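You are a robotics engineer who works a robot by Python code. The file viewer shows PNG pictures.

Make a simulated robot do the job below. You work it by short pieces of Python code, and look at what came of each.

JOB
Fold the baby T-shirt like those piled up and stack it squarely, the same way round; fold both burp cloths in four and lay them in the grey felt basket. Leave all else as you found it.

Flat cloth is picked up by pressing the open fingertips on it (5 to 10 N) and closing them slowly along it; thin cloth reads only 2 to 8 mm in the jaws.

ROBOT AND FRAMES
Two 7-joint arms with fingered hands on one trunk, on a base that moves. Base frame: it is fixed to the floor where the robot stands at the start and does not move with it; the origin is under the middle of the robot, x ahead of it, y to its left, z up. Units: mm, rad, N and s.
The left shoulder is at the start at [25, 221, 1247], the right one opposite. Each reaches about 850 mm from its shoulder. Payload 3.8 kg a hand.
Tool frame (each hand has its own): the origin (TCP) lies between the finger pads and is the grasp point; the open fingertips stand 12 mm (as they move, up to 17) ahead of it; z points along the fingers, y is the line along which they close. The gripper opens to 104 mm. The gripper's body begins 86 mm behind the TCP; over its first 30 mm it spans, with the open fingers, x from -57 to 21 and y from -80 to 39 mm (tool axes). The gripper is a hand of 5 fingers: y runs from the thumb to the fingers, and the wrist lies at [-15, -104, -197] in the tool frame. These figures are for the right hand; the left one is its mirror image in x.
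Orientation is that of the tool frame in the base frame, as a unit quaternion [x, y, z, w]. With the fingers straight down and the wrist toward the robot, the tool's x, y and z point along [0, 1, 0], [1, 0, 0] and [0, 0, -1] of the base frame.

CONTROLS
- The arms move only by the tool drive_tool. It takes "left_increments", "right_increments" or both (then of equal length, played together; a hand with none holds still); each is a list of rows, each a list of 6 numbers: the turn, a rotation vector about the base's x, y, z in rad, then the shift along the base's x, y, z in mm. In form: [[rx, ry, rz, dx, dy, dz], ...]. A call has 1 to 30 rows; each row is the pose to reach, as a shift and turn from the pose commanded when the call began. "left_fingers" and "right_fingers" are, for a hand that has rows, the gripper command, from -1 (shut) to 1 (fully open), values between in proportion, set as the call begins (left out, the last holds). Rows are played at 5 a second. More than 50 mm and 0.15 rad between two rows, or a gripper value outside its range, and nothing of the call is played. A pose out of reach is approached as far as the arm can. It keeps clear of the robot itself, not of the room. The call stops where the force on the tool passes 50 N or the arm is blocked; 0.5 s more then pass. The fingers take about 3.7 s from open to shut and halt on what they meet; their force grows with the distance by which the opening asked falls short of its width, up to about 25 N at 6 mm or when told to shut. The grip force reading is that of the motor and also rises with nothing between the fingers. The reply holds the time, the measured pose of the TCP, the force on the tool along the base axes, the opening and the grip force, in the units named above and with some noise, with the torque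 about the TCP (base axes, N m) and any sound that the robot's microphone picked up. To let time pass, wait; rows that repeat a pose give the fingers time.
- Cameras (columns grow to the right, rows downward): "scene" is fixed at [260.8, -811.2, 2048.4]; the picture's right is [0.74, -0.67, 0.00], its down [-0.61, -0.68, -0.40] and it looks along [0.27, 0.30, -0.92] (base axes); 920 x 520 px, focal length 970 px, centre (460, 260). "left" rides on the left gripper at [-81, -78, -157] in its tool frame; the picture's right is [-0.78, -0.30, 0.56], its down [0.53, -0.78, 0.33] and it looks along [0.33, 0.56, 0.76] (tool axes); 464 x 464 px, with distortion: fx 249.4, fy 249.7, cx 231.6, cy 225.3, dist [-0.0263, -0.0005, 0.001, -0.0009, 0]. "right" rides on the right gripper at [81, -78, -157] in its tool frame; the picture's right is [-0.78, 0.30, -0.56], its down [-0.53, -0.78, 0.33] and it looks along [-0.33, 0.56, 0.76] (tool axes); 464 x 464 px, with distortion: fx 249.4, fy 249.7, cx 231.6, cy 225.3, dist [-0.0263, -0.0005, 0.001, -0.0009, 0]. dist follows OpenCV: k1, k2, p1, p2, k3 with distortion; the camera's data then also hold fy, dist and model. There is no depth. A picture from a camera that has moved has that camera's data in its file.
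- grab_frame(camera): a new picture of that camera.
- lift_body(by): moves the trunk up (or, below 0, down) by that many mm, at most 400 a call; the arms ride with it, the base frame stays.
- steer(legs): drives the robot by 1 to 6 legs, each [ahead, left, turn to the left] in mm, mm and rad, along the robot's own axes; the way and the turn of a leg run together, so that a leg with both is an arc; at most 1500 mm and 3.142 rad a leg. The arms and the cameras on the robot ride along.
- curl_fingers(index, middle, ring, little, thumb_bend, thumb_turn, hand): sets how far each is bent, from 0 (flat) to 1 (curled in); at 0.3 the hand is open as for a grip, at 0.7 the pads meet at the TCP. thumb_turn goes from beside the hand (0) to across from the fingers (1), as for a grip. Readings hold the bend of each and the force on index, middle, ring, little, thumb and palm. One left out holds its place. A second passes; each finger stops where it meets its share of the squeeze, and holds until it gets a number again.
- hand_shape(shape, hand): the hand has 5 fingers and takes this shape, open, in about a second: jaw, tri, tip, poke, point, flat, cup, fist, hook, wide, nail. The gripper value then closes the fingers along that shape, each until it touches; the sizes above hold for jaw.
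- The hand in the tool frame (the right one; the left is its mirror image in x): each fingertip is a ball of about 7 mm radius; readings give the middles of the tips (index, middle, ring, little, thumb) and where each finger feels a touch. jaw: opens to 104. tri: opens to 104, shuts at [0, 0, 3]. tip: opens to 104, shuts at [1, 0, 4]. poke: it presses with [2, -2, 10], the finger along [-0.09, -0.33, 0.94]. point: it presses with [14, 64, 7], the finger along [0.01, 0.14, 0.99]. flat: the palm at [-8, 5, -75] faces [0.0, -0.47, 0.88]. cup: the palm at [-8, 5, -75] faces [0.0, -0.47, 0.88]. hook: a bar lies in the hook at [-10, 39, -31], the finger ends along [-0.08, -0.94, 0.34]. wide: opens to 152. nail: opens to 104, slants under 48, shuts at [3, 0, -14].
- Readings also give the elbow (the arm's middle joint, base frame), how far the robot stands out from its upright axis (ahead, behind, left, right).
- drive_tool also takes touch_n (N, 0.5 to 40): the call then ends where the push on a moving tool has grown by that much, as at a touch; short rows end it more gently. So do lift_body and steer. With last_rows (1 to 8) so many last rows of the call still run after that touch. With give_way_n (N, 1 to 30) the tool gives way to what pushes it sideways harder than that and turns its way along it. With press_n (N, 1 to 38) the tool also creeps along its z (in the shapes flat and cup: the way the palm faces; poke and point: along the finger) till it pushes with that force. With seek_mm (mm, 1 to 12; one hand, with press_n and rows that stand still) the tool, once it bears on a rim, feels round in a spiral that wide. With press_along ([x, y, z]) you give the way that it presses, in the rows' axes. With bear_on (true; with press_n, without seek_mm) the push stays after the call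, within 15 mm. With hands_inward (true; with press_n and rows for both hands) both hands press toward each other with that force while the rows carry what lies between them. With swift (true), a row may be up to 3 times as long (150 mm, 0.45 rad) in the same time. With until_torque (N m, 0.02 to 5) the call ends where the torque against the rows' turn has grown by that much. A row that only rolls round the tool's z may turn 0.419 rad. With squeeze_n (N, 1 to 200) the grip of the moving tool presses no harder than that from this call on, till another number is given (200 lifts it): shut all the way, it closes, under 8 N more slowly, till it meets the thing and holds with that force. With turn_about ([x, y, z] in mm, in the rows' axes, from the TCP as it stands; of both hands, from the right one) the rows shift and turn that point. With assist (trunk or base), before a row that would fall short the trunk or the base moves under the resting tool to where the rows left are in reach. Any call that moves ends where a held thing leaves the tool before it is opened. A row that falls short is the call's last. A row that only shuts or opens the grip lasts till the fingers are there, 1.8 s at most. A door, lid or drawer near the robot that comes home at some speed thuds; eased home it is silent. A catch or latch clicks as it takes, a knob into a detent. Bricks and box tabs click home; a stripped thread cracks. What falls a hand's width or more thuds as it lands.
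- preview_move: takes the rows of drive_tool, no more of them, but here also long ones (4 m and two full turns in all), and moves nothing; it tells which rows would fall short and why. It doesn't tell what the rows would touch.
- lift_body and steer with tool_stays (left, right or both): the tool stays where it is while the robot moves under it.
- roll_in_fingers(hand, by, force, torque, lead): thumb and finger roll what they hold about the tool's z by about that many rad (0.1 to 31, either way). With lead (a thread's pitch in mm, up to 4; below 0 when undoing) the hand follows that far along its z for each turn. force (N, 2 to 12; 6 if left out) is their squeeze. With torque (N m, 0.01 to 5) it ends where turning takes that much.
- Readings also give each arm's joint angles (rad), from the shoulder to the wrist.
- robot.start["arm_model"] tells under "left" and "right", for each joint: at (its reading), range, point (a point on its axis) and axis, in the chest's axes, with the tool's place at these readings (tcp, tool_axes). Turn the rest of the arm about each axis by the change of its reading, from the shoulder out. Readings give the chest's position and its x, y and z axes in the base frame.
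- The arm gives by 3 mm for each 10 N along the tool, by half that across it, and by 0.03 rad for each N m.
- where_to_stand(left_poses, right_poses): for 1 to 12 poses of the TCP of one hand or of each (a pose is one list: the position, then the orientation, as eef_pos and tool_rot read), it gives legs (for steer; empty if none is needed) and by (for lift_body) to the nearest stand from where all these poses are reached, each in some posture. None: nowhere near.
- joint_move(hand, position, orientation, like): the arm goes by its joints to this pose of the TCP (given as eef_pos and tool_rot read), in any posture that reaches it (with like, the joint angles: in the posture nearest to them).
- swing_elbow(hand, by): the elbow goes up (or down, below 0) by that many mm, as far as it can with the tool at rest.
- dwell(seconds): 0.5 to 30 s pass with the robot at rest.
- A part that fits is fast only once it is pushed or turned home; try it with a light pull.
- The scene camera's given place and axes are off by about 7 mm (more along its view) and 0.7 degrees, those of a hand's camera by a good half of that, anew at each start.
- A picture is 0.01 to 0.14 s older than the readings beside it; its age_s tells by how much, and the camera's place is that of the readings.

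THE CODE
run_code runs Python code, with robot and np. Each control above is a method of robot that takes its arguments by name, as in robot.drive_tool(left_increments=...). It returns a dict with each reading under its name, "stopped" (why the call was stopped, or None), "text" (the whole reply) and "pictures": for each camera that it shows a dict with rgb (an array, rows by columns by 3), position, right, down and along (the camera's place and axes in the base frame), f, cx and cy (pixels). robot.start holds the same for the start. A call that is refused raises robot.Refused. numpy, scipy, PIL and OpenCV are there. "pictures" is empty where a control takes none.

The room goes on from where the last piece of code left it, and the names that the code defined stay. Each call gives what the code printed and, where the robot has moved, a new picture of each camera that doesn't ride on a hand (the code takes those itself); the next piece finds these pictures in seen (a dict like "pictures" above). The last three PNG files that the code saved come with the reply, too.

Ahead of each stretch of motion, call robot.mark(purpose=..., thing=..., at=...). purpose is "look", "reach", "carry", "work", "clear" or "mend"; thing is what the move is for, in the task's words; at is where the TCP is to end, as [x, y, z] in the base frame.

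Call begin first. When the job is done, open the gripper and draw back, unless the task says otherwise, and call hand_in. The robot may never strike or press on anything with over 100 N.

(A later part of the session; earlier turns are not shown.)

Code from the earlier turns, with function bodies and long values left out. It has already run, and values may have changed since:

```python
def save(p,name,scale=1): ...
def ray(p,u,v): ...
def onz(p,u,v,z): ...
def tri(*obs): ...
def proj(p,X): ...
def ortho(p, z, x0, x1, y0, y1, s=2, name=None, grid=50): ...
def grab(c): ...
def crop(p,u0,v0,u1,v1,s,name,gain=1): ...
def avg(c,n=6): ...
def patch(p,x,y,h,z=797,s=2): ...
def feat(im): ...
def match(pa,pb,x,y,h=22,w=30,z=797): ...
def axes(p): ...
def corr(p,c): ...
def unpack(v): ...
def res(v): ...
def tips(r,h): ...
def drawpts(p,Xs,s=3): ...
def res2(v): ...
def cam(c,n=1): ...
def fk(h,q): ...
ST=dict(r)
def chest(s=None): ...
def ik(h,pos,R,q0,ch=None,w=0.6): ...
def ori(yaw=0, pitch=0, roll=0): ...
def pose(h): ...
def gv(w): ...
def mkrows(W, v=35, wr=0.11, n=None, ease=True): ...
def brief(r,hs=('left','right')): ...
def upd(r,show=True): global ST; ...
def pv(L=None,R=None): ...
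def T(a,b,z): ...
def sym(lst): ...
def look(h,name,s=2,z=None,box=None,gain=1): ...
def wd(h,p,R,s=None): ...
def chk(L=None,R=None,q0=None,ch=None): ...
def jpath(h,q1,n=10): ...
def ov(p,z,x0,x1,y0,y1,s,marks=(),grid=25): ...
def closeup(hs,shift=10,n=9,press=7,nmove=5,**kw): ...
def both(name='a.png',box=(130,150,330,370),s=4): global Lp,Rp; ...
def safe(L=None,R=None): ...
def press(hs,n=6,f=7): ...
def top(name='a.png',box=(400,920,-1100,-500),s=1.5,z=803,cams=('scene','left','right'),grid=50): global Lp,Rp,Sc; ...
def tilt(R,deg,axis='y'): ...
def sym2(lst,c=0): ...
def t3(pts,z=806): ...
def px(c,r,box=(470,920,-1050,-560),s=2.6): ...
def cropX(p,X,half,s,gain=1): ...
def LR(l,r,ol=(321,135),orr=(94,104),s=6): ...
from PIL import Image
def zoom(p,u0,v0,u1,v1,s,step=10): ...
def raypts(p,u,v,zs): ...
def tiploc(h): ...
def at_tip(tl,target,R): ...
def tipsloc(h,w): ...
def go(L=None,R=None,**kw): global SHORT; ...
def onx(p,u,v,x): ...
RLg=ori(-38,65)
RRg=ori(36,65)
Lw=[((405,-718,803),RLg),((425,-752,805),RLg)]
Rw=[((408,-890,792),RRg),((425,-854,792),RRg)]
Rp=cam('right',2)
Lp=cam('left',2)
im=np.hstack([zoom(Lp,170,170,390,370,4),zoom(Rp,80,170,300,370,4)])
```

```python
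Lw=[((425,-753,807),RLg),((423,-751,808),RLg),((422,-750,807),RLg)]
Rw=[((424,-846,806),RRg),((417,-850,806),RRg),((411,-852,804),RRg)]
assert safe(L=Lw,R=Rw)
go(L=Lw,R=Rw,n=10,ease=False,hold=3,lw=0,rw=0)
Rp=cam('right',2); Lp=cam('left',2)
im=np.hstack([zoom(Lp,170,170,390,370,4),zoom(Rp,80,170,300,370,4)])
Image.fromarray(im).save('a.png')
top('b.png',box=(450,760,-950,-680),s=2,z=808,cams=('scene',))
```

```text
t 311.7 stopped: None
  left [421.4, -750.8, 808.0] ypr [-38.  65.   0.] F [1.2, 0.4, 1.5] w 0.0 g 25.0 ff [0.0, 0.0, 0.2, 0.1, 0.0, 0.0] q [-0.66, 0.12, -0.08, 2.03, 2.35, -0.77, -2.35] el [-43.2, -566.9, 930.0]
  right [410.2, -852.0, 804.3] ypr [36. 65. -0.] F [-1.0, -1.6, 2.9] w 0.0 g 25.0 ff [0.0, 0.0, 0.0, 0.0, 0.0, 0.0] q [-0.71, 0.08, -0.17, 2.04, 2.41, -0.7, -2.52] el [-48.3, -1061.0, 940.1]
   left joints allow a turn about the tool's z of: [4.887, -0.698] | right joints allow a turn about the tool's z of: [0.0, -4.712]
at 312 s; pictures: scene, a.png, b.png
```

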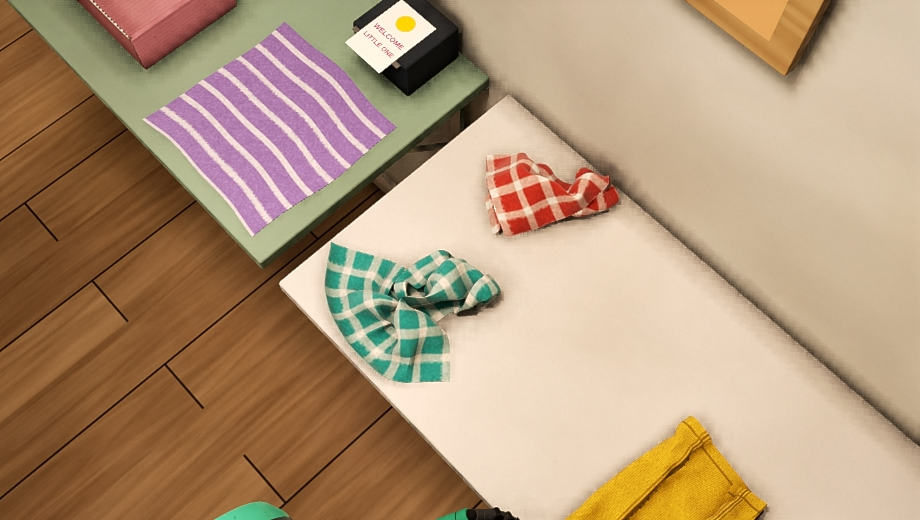

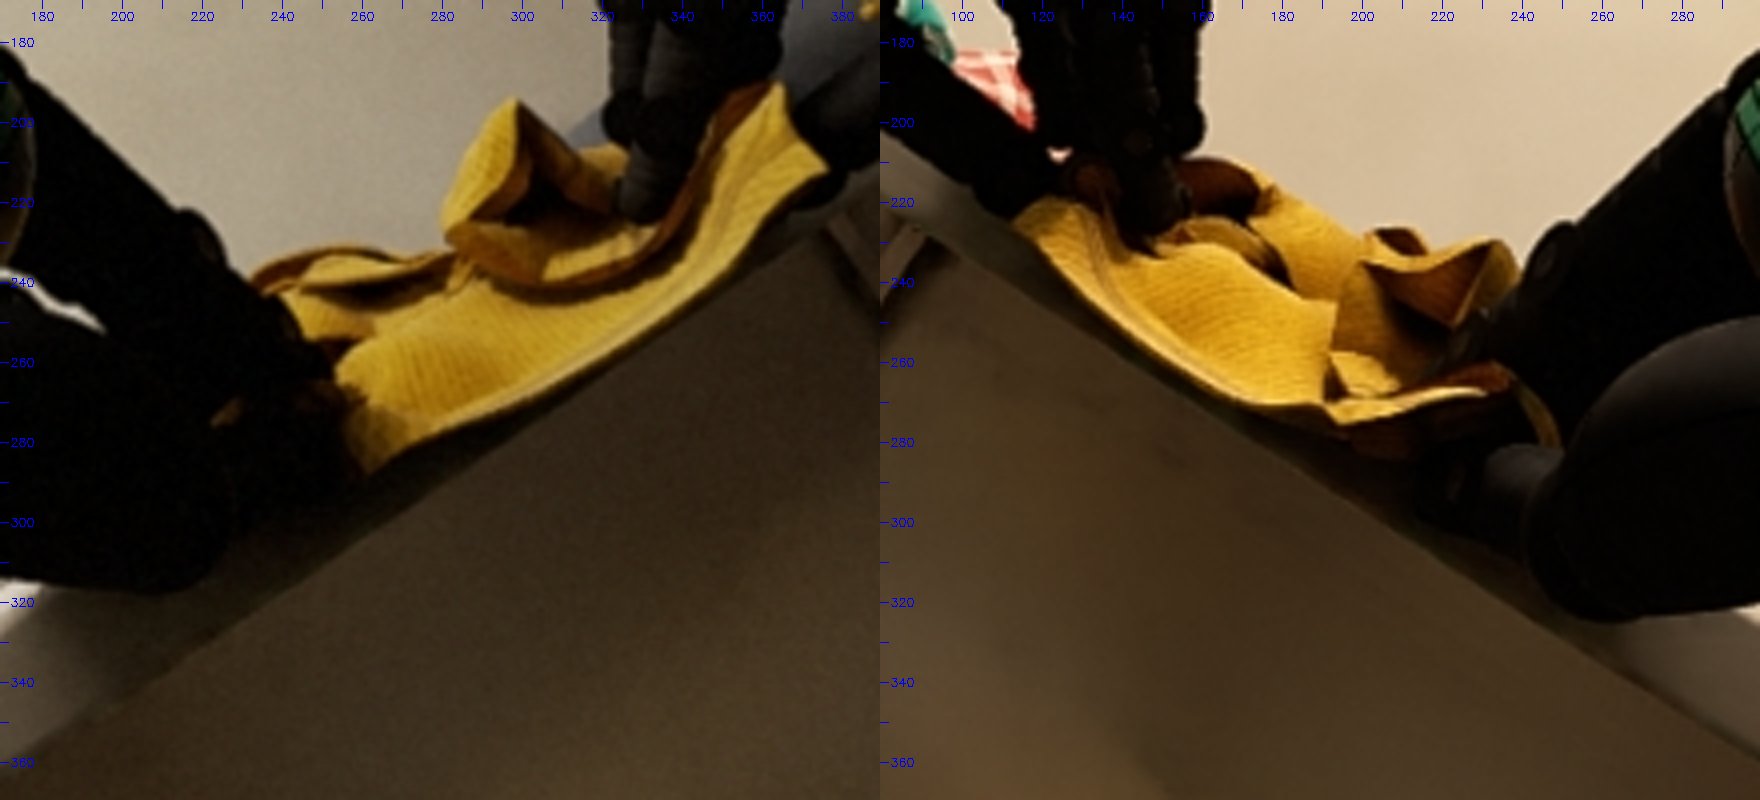

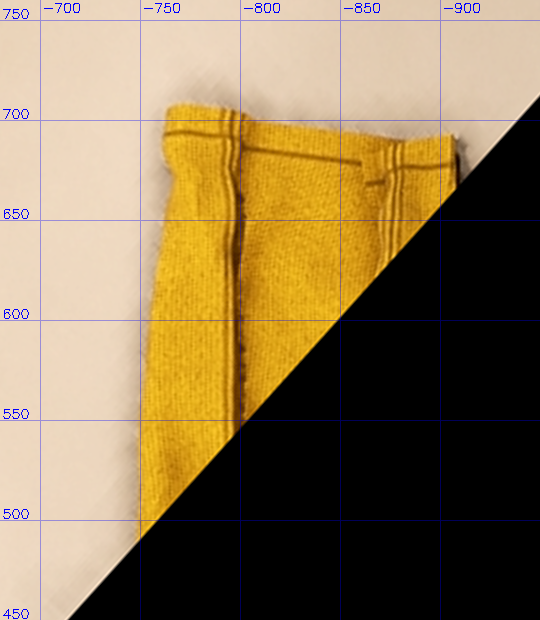

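```python
from scipy.spatial.transform import Rotation as Ro
pL0,RL0=pose('left'); pR0,RR0=pose('right')
ang=np.radians(-6.5); u=np.array([np.cos(ang),np.sin(ang),0]); vv=np.array([-np.sin(ang),np.cos(ang),0])
C0=(pL0+pR0)/2; Fp=C0+113*u; Fp[2]=0
dL=pL0-C0; print(dL@u,dL@vv,Fp)
def foldpose(s,z,th,spread=3,dv=0):
    c=Fp+s*u+dv*vv+[0,0,z]; Q=Ro.from_rotvec(vv*np.radians(th))
    return (c+vv*(dL@vv+spread),Q*RL0),(c-vv*(dL@vv+spread),Q*RR0)
path=[(-110,835,6),(-88,878,22),(-48,903,42),(0,910,60),(45,897,77),(78,870,92),(102,838,103)]
W=[foldpose(*p) for p in path]; Lw=[w[0] for w in W]; Rw=[w[1] for w in W]
print(pv(L=Lw,R=Rw)); chk(L=Lw,R=Rw)
```

```text
-0.16408022486716992 50.90867389433563 [ 528.0736 -814.192     0.    ]
right hand would fall short: row 3, 4, 5, 6, 7 (row 3: joint 4 at its end (1 is at the shoulder); short by 24.0 mm and 0.175 rad; another posture of the arm reaches the last pose; with assist the robot looks for a place from which the rows are in reach)
left fingertips at the last pose, as now bent (base frame): [[637.0, -780.0, 835.0], [637.0, -765.0, 826.0], [635.0, -748.0, 823.0], [644.0, -731.0, 822.0], [626.0, -770.0, 840.0]]
right fingertips at the last pose, as now bent (base frame): [[626.0, -871.0, 838.0], [620.0, -885.0, 826.0], [617.0, -899.0, 819.0], [620.0, -918.0, 816.0], [612.0, -879.0, 840.0]]
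None
l [ 425. -748.  835.] d 335 [-0.71  0.09 -0.05  2.2   2.09 -0.67 -2.04] 0.0 [ -55. -575.  939.]
l [ 447. -751.  878.] d 266 [-0.62  0.25 -0.09  2.46  1.21 -0.47 -0.89] 0.0 [ -31. -528.  929.]
l [ 486. -755.  903.] d 260 [-0.21  0.35 -0.15  2.48  0.67 -0.95  0.06] 0.0 [  77. -500.  887.]
l [ 534. -761.  910.] d 323 [ 0.31  0.58 -0.36  2.25  0.82 -1.19  0.51] 0.0 [ 212. -443.  916.]
l [ 579. -766.  897.] d 411 [ 0.76  0.66 -0.67  1.9   1.11 -1.24  0.65] 0.0 [ 299. -430.  974.]
l [ 612. -769.  870.] d 493 [ 1.05  0.59 -0.95  1.51  1.38 -1.27  0.62] 0.0 [ 354. -451. 1015.]
l [ 636. -772.  838.] d 558 [ 1.2   0.43 -1.11  1.11  1.56 -1.32  0.5 ] 0.0 [ 388. -494. 1035.]
r [ 413. -855.  835.] d 331 [-0.78  0.03 -0.14  2.21  2.15 -0.61 -2.2 ] 0.0 [  -64. -1048.   954.]
r [ 435. -858.  878.] d 263 [-0.71  0.21 -0.18  2.47  1.22 -0.34 -0.96] 0.0 [  -44. -1099.   943.]
r [ 474. -862.  903.] d 247 [-0.36  0.24 -0.15  2.5   0.63 -0.81  0.05] 5.1 [   42. -1106.   892.]
r [ 522. -868.  910.] d 296 [ 0.07  0.48 -0.22  2.35  0.72 -1.1   0.57] 0.0 [  163. -1169.   894.]
r [ 567. -873.  897.] d 373 [ 0.43  0.65 -0.4   2.05  1.02 -1.15  0.77] 0.0 [  247. -1203.   935.]
r [ 599. -877.  870.] d 448 [ 0.69  0.67 -0.62  1.73  1.28 -1.17  0.78] 0.0 [  299. -1205.   967.]
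r [ 623. -879.  838.] d 509 [ 0.86  0.61 -0.78  1.42  1.47 -1.2   0.71] 0.0 [  333. -1187.   983.]
at 312 s; pictures: scene
```

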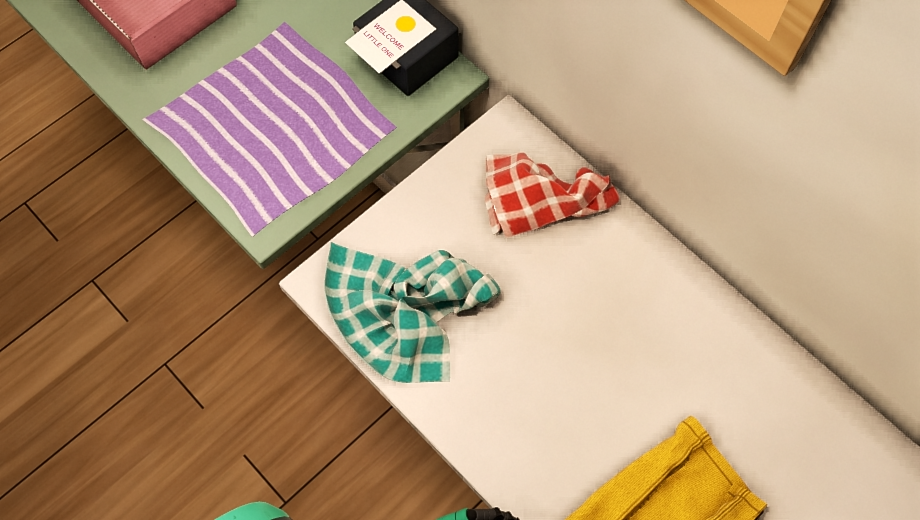

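```python
W=[foldpose(*p) for p in [(-110,835,6),(-92,865,16)]]; Lw=[w[0] for w in W]; Rw=[w[1] for w in W]
assert safe(L=Lw,R=Rw)
robot.mark(purpose='carry',thing='baby T-shirt',at=[600,-860,1150])
go(L=Lw,R=Rw,v=20,wr=0.08)
assert not SHORT
r=robot.lift_body(by=150); upd(r)
print(ST['chest position'],ST['chest axes'],ST['trunk travel left (down, up)'])
HALF=dL@vv+3
def hold(x,y,z,th,yaw=1.5,half=None,dz=0):
    half=HALF if half is None else half
    a=np.radians(yaw); v2=np.array([-np.sin(a),np.cos(a),0])
    Q=Ro.from_rotvec([0,0,a-ang])*Ro.from_rotvec(vv*np.radians(th)); c=np.array([x,y,z],float)
    return (c+v2*half+[0,0,dz],Q*RL0),(c-v2*half-np.array([0,0,dz]),Q*RR0)
def hp(path):
    W=[hold(*p) for p in path]; return [w[0] for w in W],[w[1] for w in W]
Lw,Rw=hp([(500,-812,1045,32,-5),(560,-816,1100,52,-2),(600,-820,1150,68,1.5)])
print(pv(L=Lw,R=Rw)); chk(L=Lw,R=Rw)
```

```text
t 313.2 stopped: None
  left [443.7, -750.4, 863.7] ypr [-27.  51. -13.] F [0.9, 0.1, -2.0] w 0.0 g 25.4 ff [0.0, 0.1, 0.1, 0.0, 0.1, 0.1] q [-0.59, 0.6, -0.22, 2.37, 2.2, -0.12, -1.79] el [-1.0, -441.1, 954.0]
  right [431.3, -856.9, 864.7] ypr [21. 52. 18.] F [-0.2, -1.3, 0.9] w 0.0 g 24.9 ff [0.0, 0.0, 0.0, 0.0, 0.0, 0.1] q [-0.67, 0.44, -0.28, 2.38, 2.39, -0.12, -2.11] el [-21.0, -1160.1, 949.9]
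   left joints allow a turn about the tool's z of: [3.665, -1.047] | right joints allow a turn about the tool's z of: [0.873, -3.491]
t 315.6 stopped: None
  left [443.4, -750.7, 1012.6] ypr [-27.  51. -13.] F [1.3, 0.2, -1.9] w 0.0 g 25.3 ff [0.0, 0.0, 0.0, 0.0, 0.1, 0.0] q [-0.62, 0.35, -0.15, 2.28, 1.64, -0.34, -1.32] el [-32.8, -505.0, 1075.0]
  right [431.1, -857.1, 1013.3] ypr [21. 52. 17.] F [-0.1, -1.4, 1.5] w 0.0 g 24.9 ff [0.1, 0.1, 0.1, 0.0, 0.1, 0.1] q [-0.7, 0.21, -0.2, 2.3, 1.63, -0.3, -1.42] el [-51.0, -1097.0, 1079.9]
[72.2, -818.9, 1315.2] [[0.9998, 0.016, -0.0147], [-0.016, 0.9999, 0.0], [0.0147, 0.0002, 0.9999]] [-385.0, 72.0]
every row is in reach
left fingertips at the last pose, as now bent (base frame): [[601.0, -774.0, 1150.0], [603.0, -758.0, 1144.0], [602.0, -741.0, 1138.0], [609.0, -723.0, 1141.0], [588.0, -764.0, 1148.0]]
right fingertips at the last pose, as now bent (base frame): [[602.0, -865.0, 1153.0], [604.0, -875.0, 1143.0], [608.0, -895.0, 1134.0], [616.0, -912.0, 1134.0], [590.0, -875.0, 1148.0]]
None
l [ 505. -758. 1045.] d 309 [-0.28  0.26 -0.17  2.3   0.72 -0.73 -0.19] 0.0 [  54. -526. 1035.]
l [ 562. -762. 1100.] d 348 [ 0.3   0.46 -0.34  2.15  0.69 -1.17  0.46] 0.0 [ 208. -475. 1067.]
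l [ 599. -766. 1150.] d 410 [ 0.83  0.62 -0.65  1.9   1.01 -1.29  0.81] 0.0 [ 303. -438. 1163.]
r [ 495. -866. 1045.] d 304 [-0.36  0.23 -0.14  2.32  0.78 -0.65 -0.22] 0.0 [   38. -1102.  1039.]
r [ 558. -870. 1100.] d 349 [ 0.19  0.47 -0.24  2.15  0.86 -1.05  0.38] 0.0 [  192. -1163.  1060.]
r [ 601. -874. 1150.] d 424 [ 0.69  0.62 -0.47  1.84  1.22 -1.2   0.57] 0.0 [  291. -1196.  1140.]
at 316 s; pictures: scene
```

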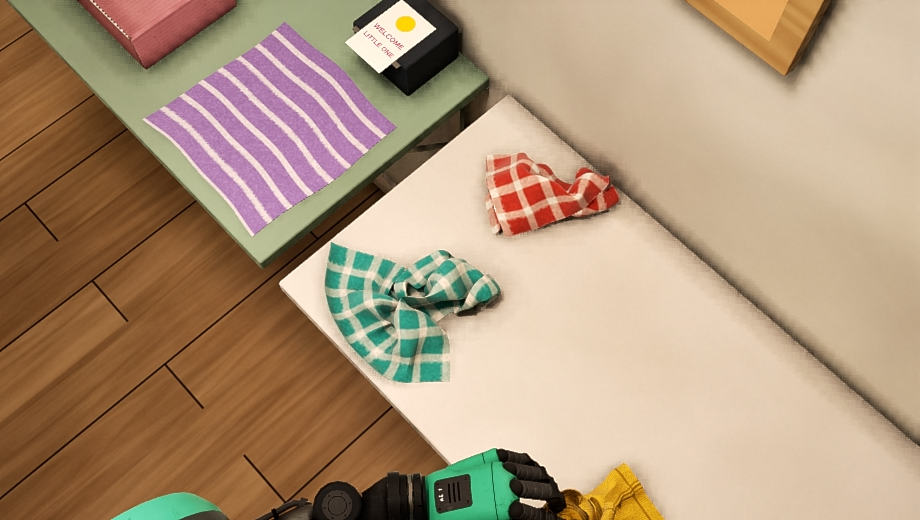

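```python
go(L=Lw,R=Rw,v=25,wr=0.09)
Sc=cam('scene',2); Rp=cam('right',2); Lp=cam('left',2)
im=np.hstack([zoom(p,0,0,464,464,2,20) for p in (Lp,Rp)])
Image.fromarray(im).save('b.png')
```

```text
t 318.7 stopped: None
  left [598.5, -765.5, 1151.6] ypr [-11.   0. -29.] F [0.3, -1.6, -0.9] w 0.0 g 24.8 ff [0.1, 0.1, 0.0, 0.0, 0.1, 0.0] q [0.61, 0.21, -0.27, 1.9, 0.7, -1.61, 0.54] el [294.1, -542.0, 1093.0]
  right [600.8, -873.4, 1150.9] ypr [18.  3. 39.] F [-0.2, 1.6, -0.7] w 0.0 g 24.7 ff [0.1, 0.0, 0.0, 0.0, 0.0, 0.0] q [0.55, 0.22, -0.14, 1.84, 0.92, -1.53, 0.39] el [288.2, -1098.2, 1084.1]
   left joints allow a turn about the tool's z of: [2.443, -2.793] | right joints allow a turn about the tool's z of: [2.793, -2.094]
at 320 s; pictures: scene, b.png
```

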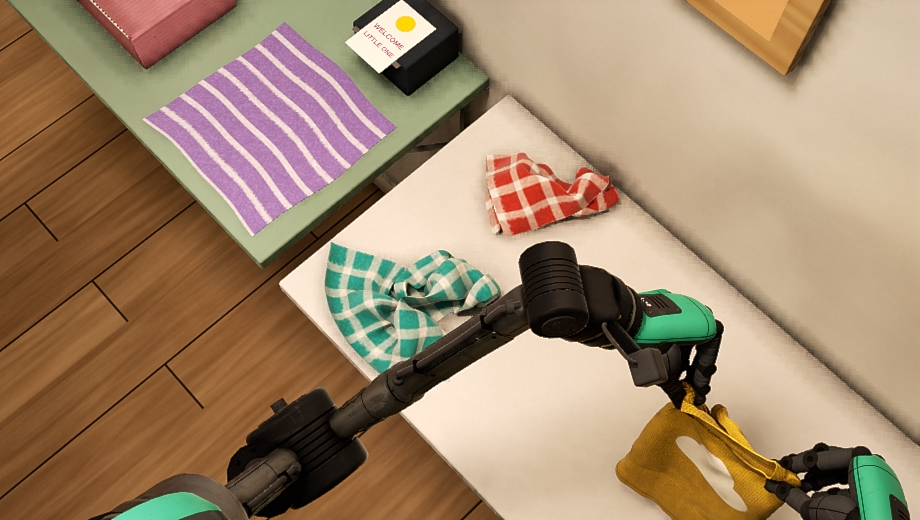

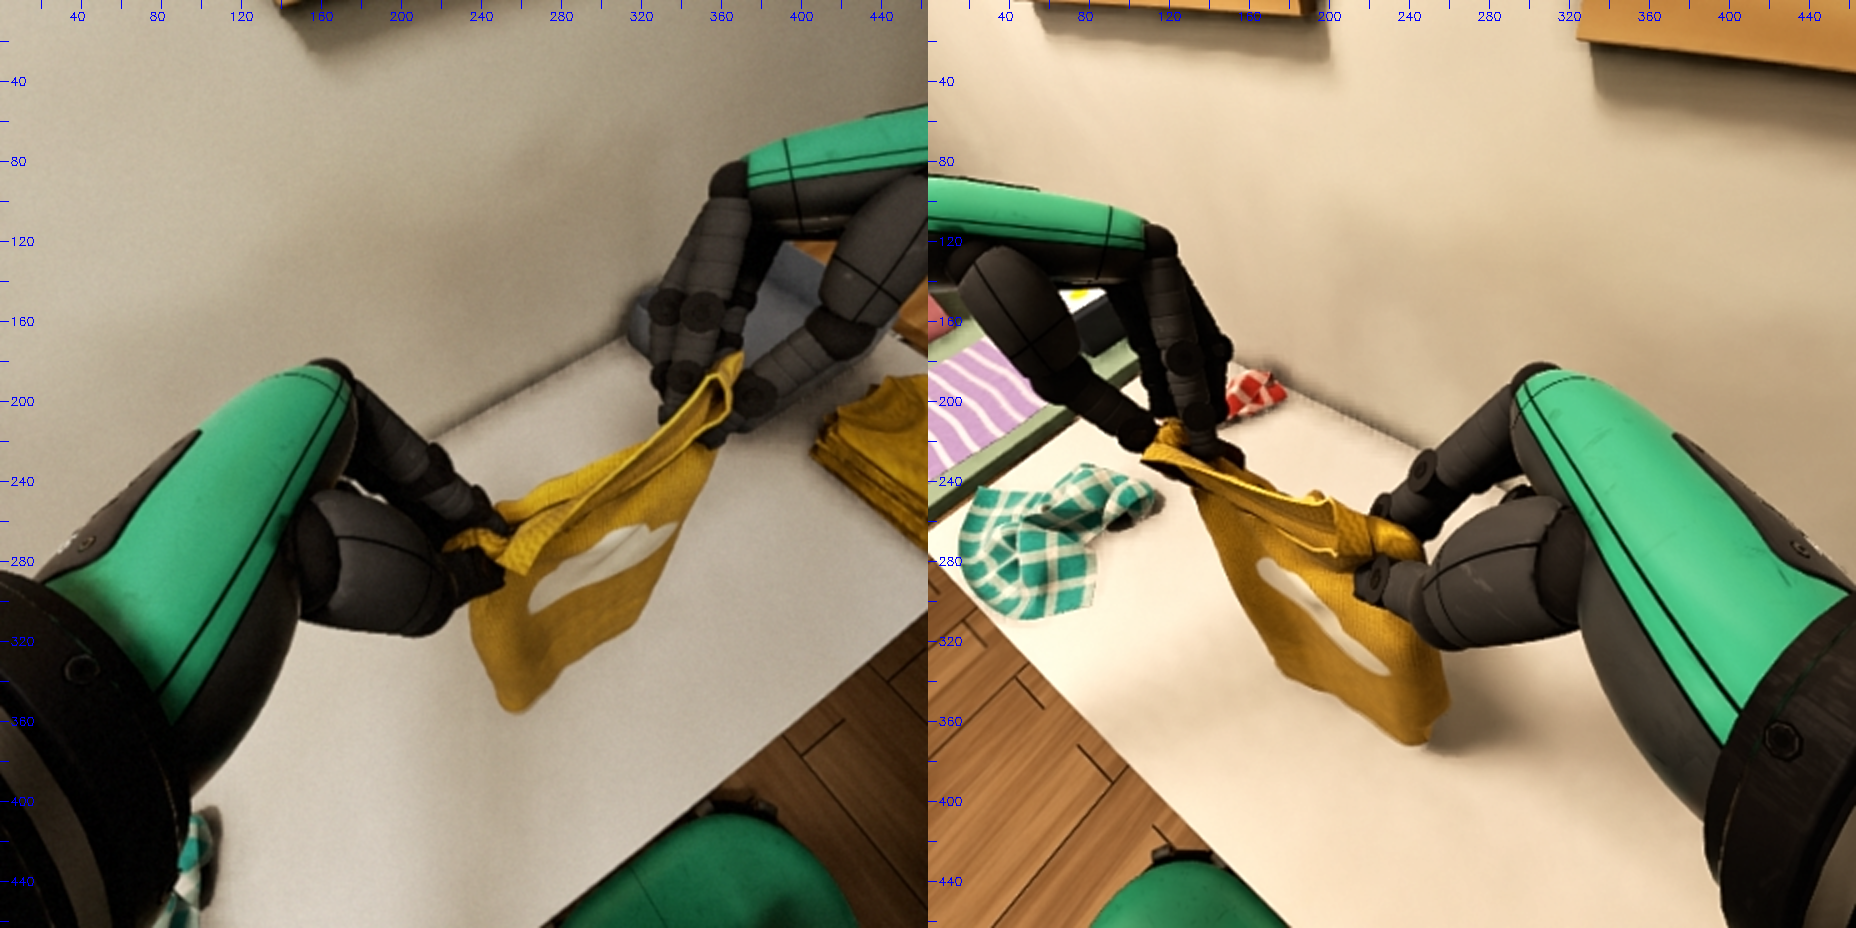

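```python
print(tri((Lp,258,356),(Rp,176,338),(Sc,616,470)))
print(tri((Lp,317,315),(Rp,245,372)))
print('print L',tri((Lp,266,305),(Rp,166,279),(Sc,678,438)))
print('print R',tri((Lp,338,262),(Rp,230,337),(Sc,742,509)))
print('collar L',tri((Lp,262,286),(Rp,108,228)))
a=zoom(Sc,600,370,800,520,5); b=zoom(Lp,220,220,370,370,5)
Image.fromarray(np.hstack([a,b])).save('a.png')
```

```text
(array([ 571.4, -755.7,  837.8]), [3.1, 4.5, 6.2])
(array([ 586.4, -892.6,  830.6]), [9.6, 9.6])
print L (array([ 590. , -783.2, 1057.6]), [2.8, 3.1, 2.1])
print R (array([ 585.1, -879.1, 1056. ]), [2.8, 3.3, 5.1])
collar L (array([ 574. , -772.6, 1165.8]), [0.0, 0.0])
at 320 s; pictures: a.png
```

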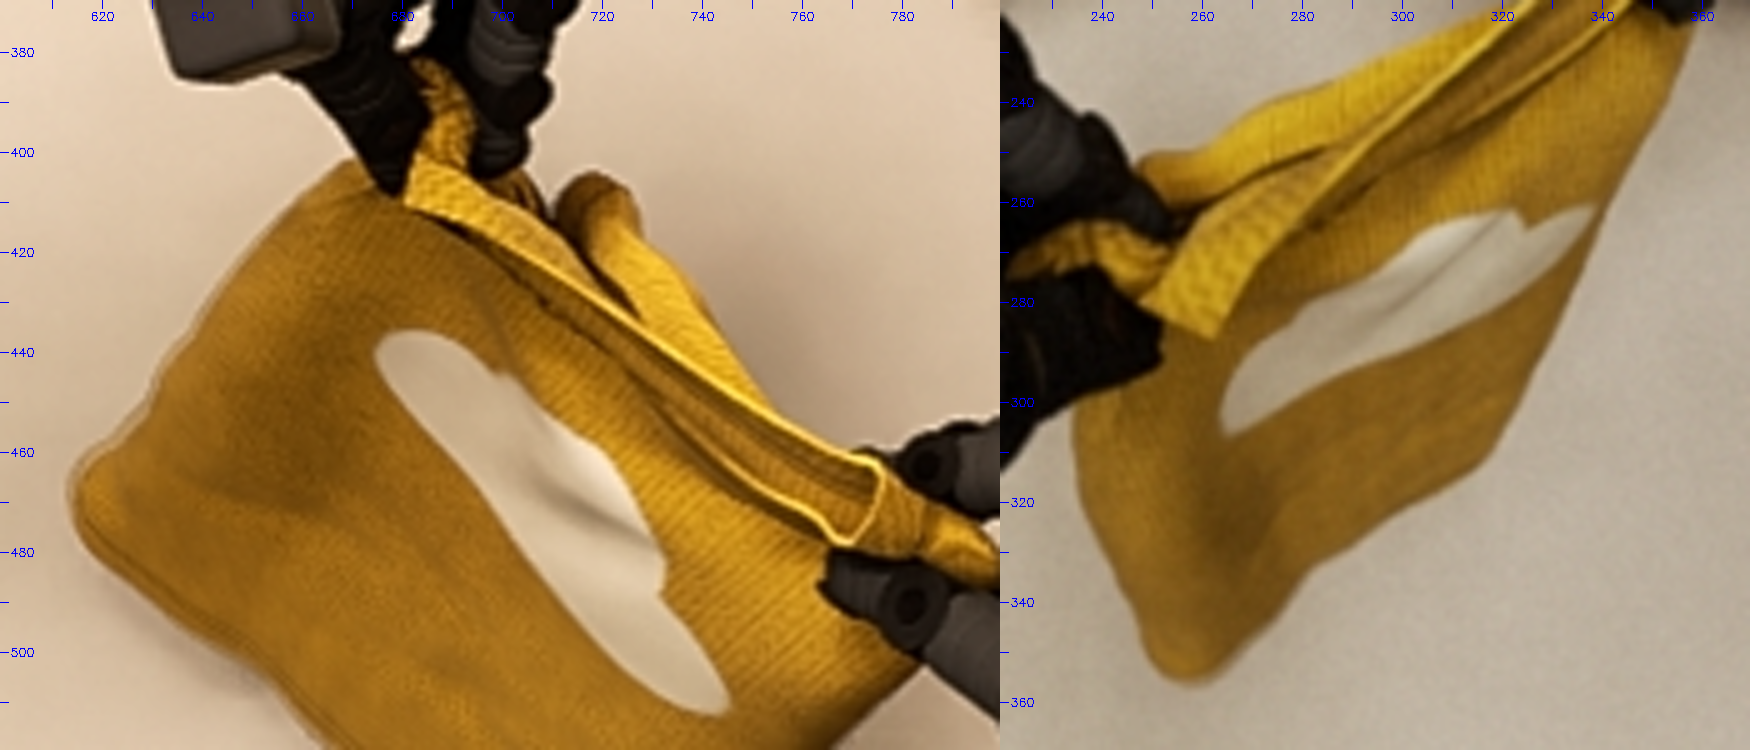

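```python
ims=[]
for i in range(3):
    Sc=cam('scene',1); Lp=cam('left',1); Rp=cam('right',1)
    ims.append(np.hstack([zoom(Sc,600,430,720,520,4),zoom(Lp,220,280,340,370,4),zoom(Rp,150,295,270,385,4)]))
Image.fromarray(np.vstack(ims)).save('a.png')
```

```text
at 322 s; pictures: a.png
```

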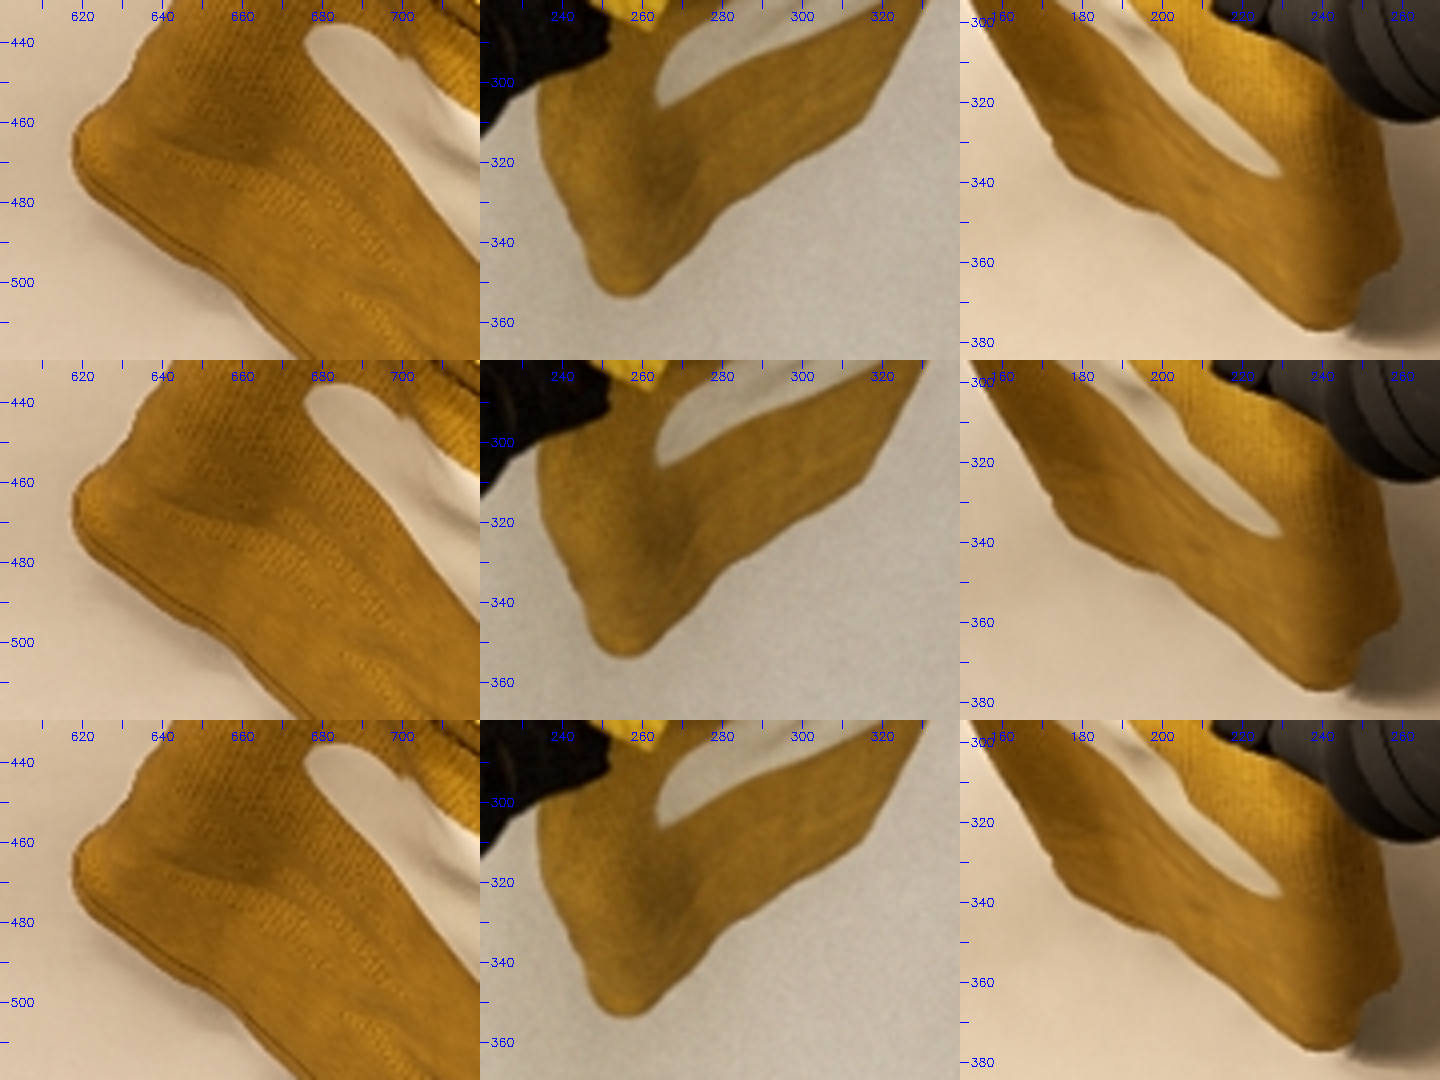

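```python
print(tri((Lp,257,353),(Rp,177,338),(Sc,620,473)))
print(tri((Lp,281,331),(Rp,200,349),(Sc,655,501)))
print(tri((Lp,314,311),(Rp,238,376)))
Lw,Rw=hp([(610,-820,1200,78,1.5)])
print(pv(L=Lw,R=Rw))
print(ST['robot x, y, heading'])
```

```text
(array([ 573.6, -758.7,  838.9]), [3.4, 4.9, 2.9])
(array([ 579.6, -811.7,  856.8]), [4.6, 2.3, 3.0])
(array([ 583.3, -887.7,  843.6]), [0.4, 0.4])
every row is in reach
left fingertips at the last pose, as now bent (base frame): [[610.0, -774.0, 1199.0], [612.0, -759.0, 1191.0], [610.0, -742.0, 1186.0], [617.0, -724.0, 1188.0], [598.0, -764.0, 1197.0]]
right fingertips at the last pose, as now bent (base frame): [[612.0, -866.0, 1202.0], [613.0, -876.0, 1192.0], [615.0, -895.0, 1182.0], [623.0, -913.0, 1181.0], [600.0, -875.0, 1199.0]]
None
[100.8, -818.3, 0.011]
at 322 s; pictures: scene
```

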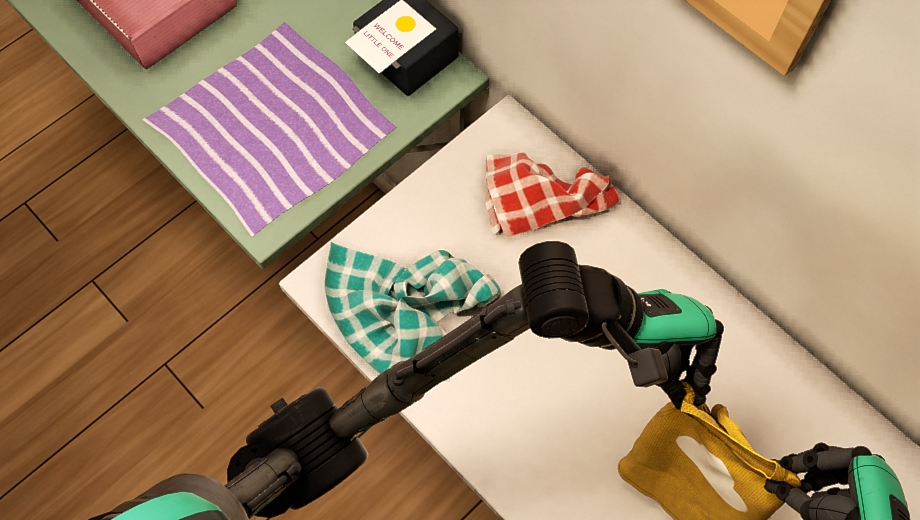

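```python
def fakecam(h,p,R):
    s=-1 if h=='left' else 1
    c=dict(Lp if h=='left' else Rp)
    p1,R1=pose(h)
    for k in ('right','down','along'): c[k]=(R*R1.inv()).apply(np.array(c[k]))
    c['position']=np.array(p)+(R*R1.inv()).apply(np.array(c['position'])-p1)
    return c
c=fakecam('left',(359.5,-699.5,814.6),ori(-38,65)); print(c['position'])
for uv in [(413,281),(441,256)]: print(np.round(onz(c,*uv,0)))
for uv in [(285,463),(365,406),(428,455)]: print('base',np.round(onz(Lp,*uv,250)),np.round(onz(Lp,*uv,150)))
```

```text
[ 172.7839 -654.6474  811.9757]
[ 1997. -2371.     0.]
[ 2011. -2815.     0.]
base [ 324. -690.  250.] [ 306. -685.  150.]
base [  318. -1012.   250.] [  299. -1037.   150.]
base [  127. -1088.   250.] [   90. -1120.   150.]
at 322 s; pictures: none, as the robot has not moved
```

```python
robot.mark(purpose='carry',thing='baby T-shirt',at=[620,-1325,1200])
go(L=Lw,R=Rw,v=20,wr=0.08,show=False)
r=robot.steer(legs=[[5,-451,0]]); upd(r)
print(ST['robot x, y, heading'])
Rp=cam('right',2); Lp=cam('left',2)
im=np.hstack([zoom(p,0,0,464,464,2,20) for p in (Lp,Rp)])
Image.fromarray(im).save('b.png')
top('a.png',box=(420,780,-1420,-1130),s=2.5,z=847,cams=('left','right'))
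```

```text
t 326.7 stopped: None
  left [620.4, -1219.5, 1199.5] ypr [-12.  -9. -31.] F [0.3, -2.0, -1.3] w 0.0 g 24.6 ff [0.0, 0.0, 0.0, 0.1, 0.0, 0.0] q [0.87, 0.25, -0.34, 1.71, 0.89, -1.74, 0.69] el [353.9, -983.3, 1149.0]
  right [623.7, -1327.8, 1200.0] ypr [18. -7. 42.] F [0.2, 2.1, -0.6] w 0.0 g 24.9 ff [0.0, 0.0, 0.0, 0.0, 0.0, 0.1] q [0.78, 0.25, -0.19, 1.68, 1.02, -1.68, 0.56] el [346.9, -1555.8, 1131.1]
[108.4, -1269.3, 0.013]
at 329 s; pictures: scene, b.png, a.png
```

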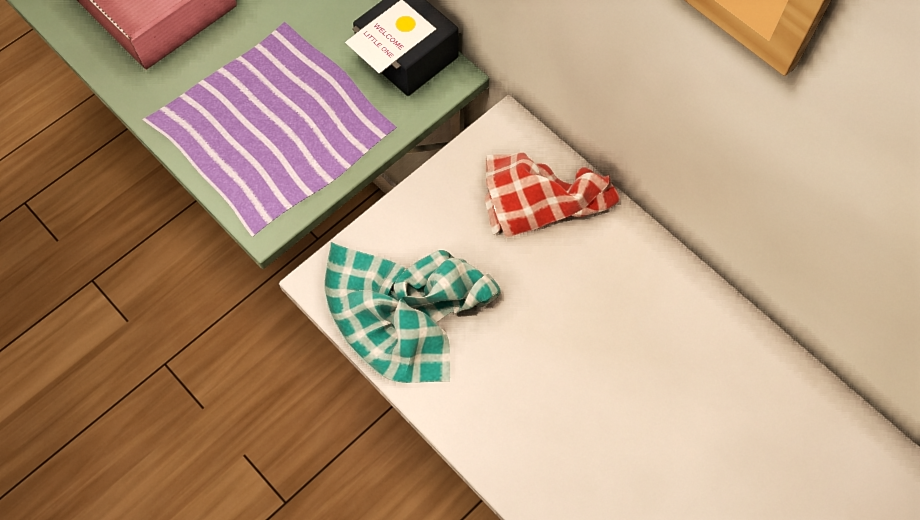

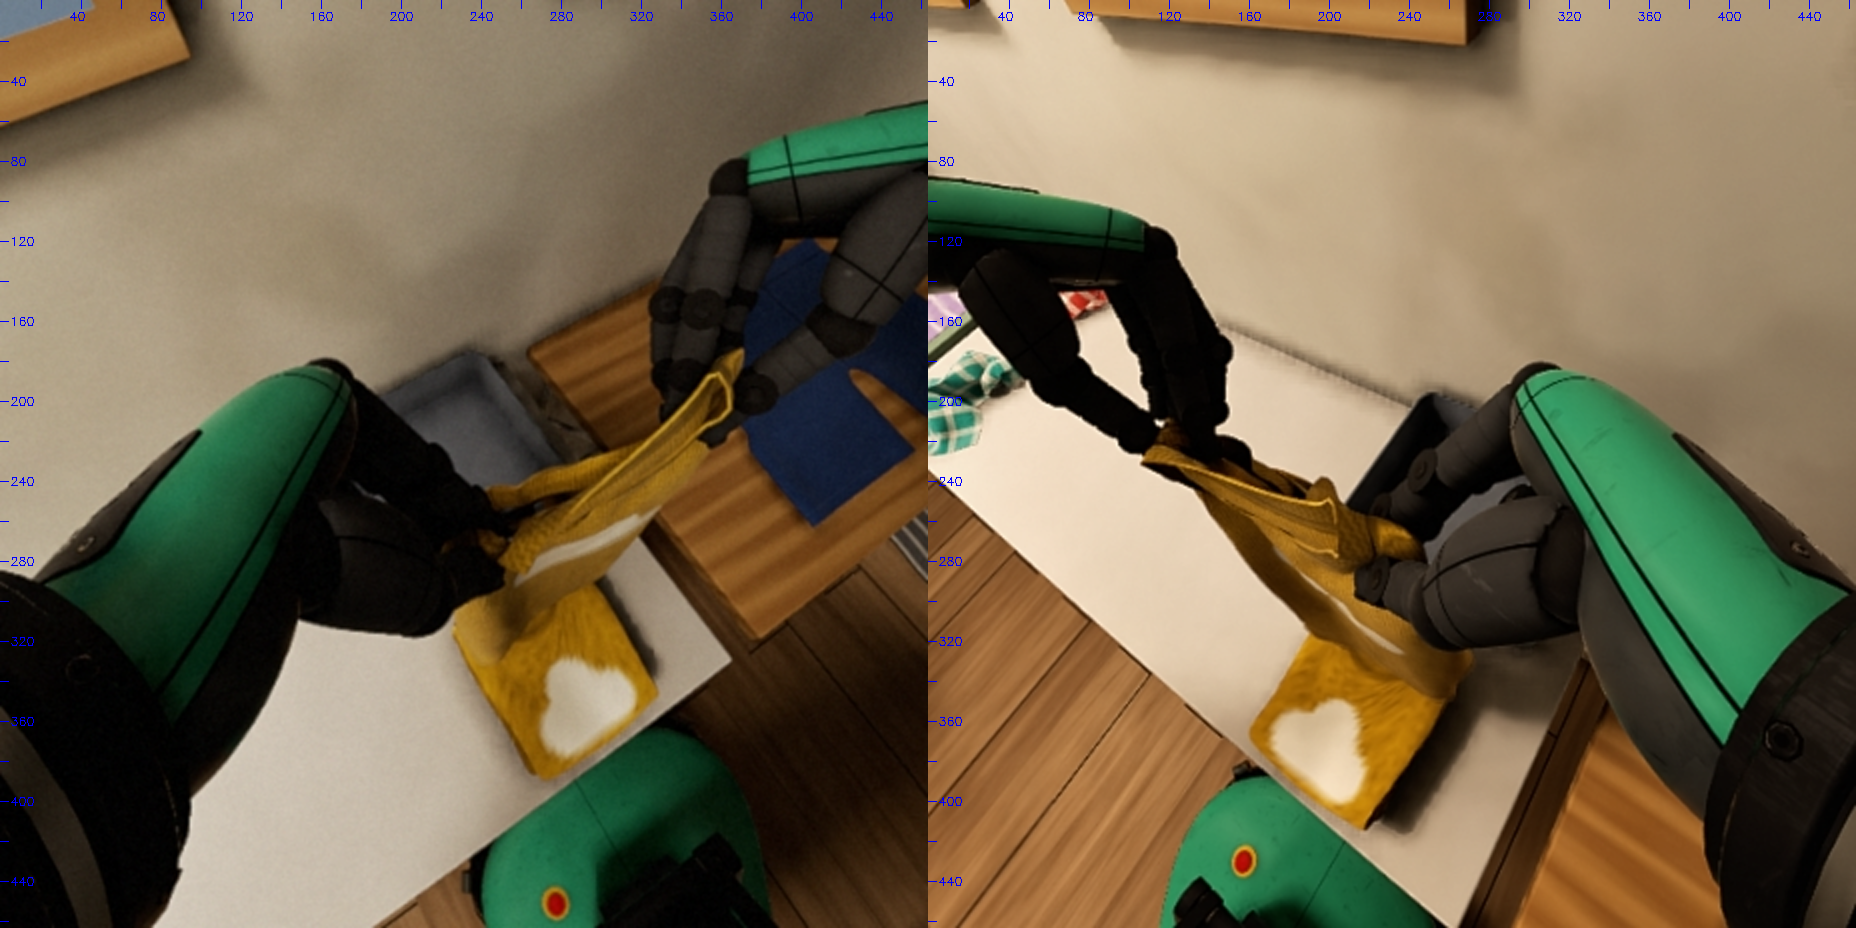

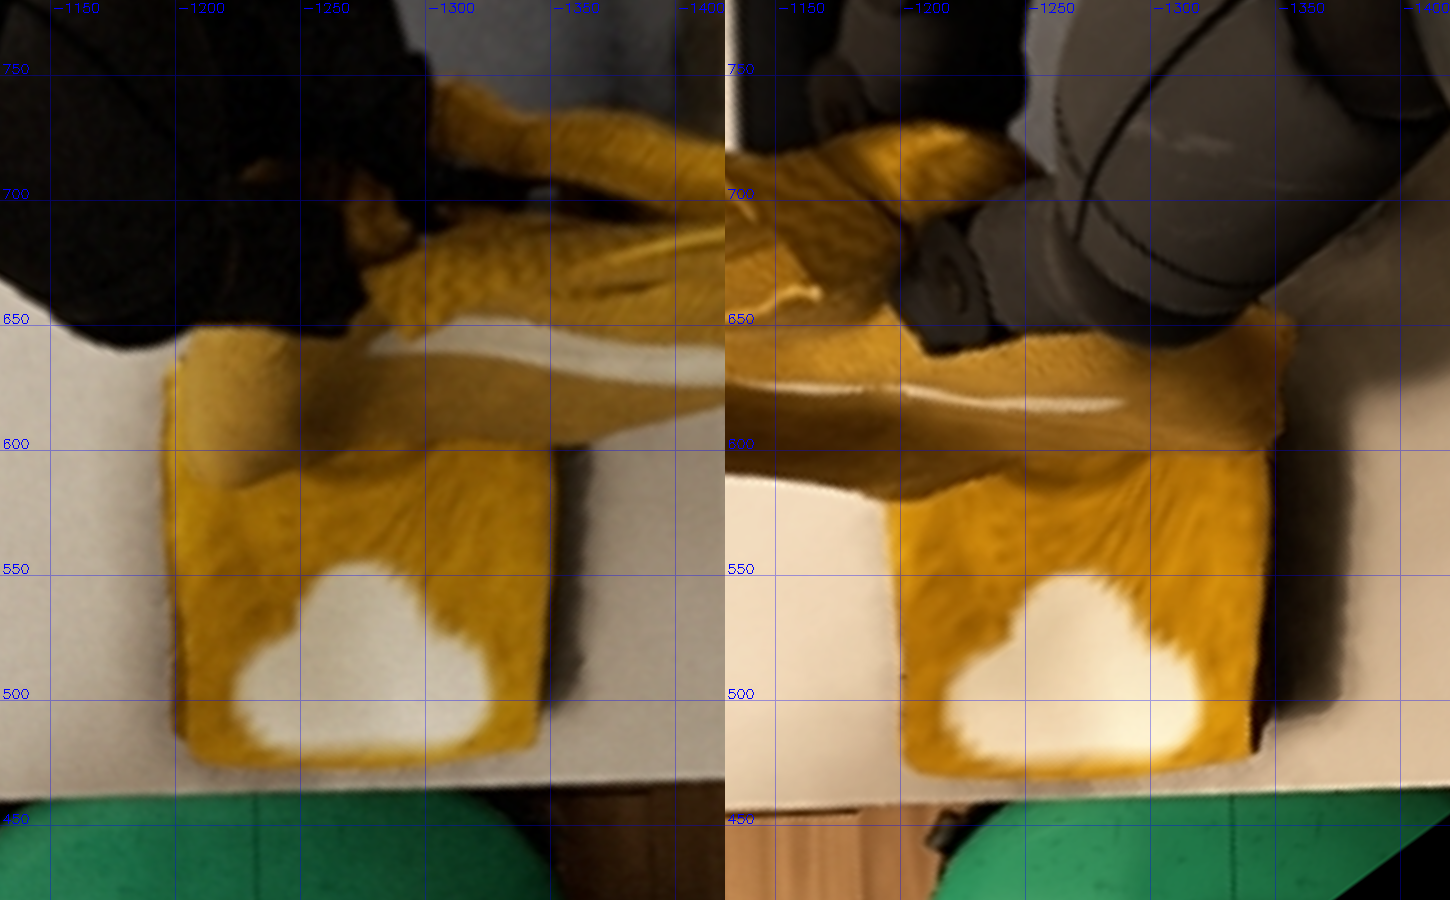

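```python
robot.mark(purpose='carry',thing='baby T-shirt',at=[668,-1324,1163])
Lw,Rw=hp([(668,-1270,1198,78,1.5)])
assert safe(L=Lw,R=Rw)
go(L=Lw,R=Rw,v=10,show=False)
r=robot.lift_body(by=-35); upd(r)
import time; time.sleep(1.5)
Rp=cam('right',1); Lp=cam('left',1)
im=np.hstack([zoom(Lp,200,230,370,400,5),zoom(Rp,130,240,300,410,5)])
Image.fromarray(im).save('b.png')
top('a.png',box=(420,780,-1420,-1130),s=2.5,z=847,cams=('left','right'))
```

```text
t 331.7 stopped: None
  left [665.9, -1216.7, 1164.7] ypr [-12.  -9. -31.] F [0.1, -1.5, -1.0] w 0.0 g 25.7 ff [0.0, 0.1, 0.0, 0.1, 0.0, 0.0] q [0.98, 0.21, -0.34, 1.51, 0.86, -1.69, 0.59] el [375.1, -996.0, 1131.9]
  right [669.2, -1323.2, 1163.9] ypr [18. -7. 42.] F [-0.1, 2.0, -1.0] w 0.0 g 24.9 ff [0.0, 0.0, 0.1, 0.1, 0.1, 0.0] q [0.92, 0.24, -0.24, 1.47, 1.03, -1.61, 0.49] el [372.1, -1551.0, 1120.2]
at 332 s; pictures: scene, b.png, a.png
```

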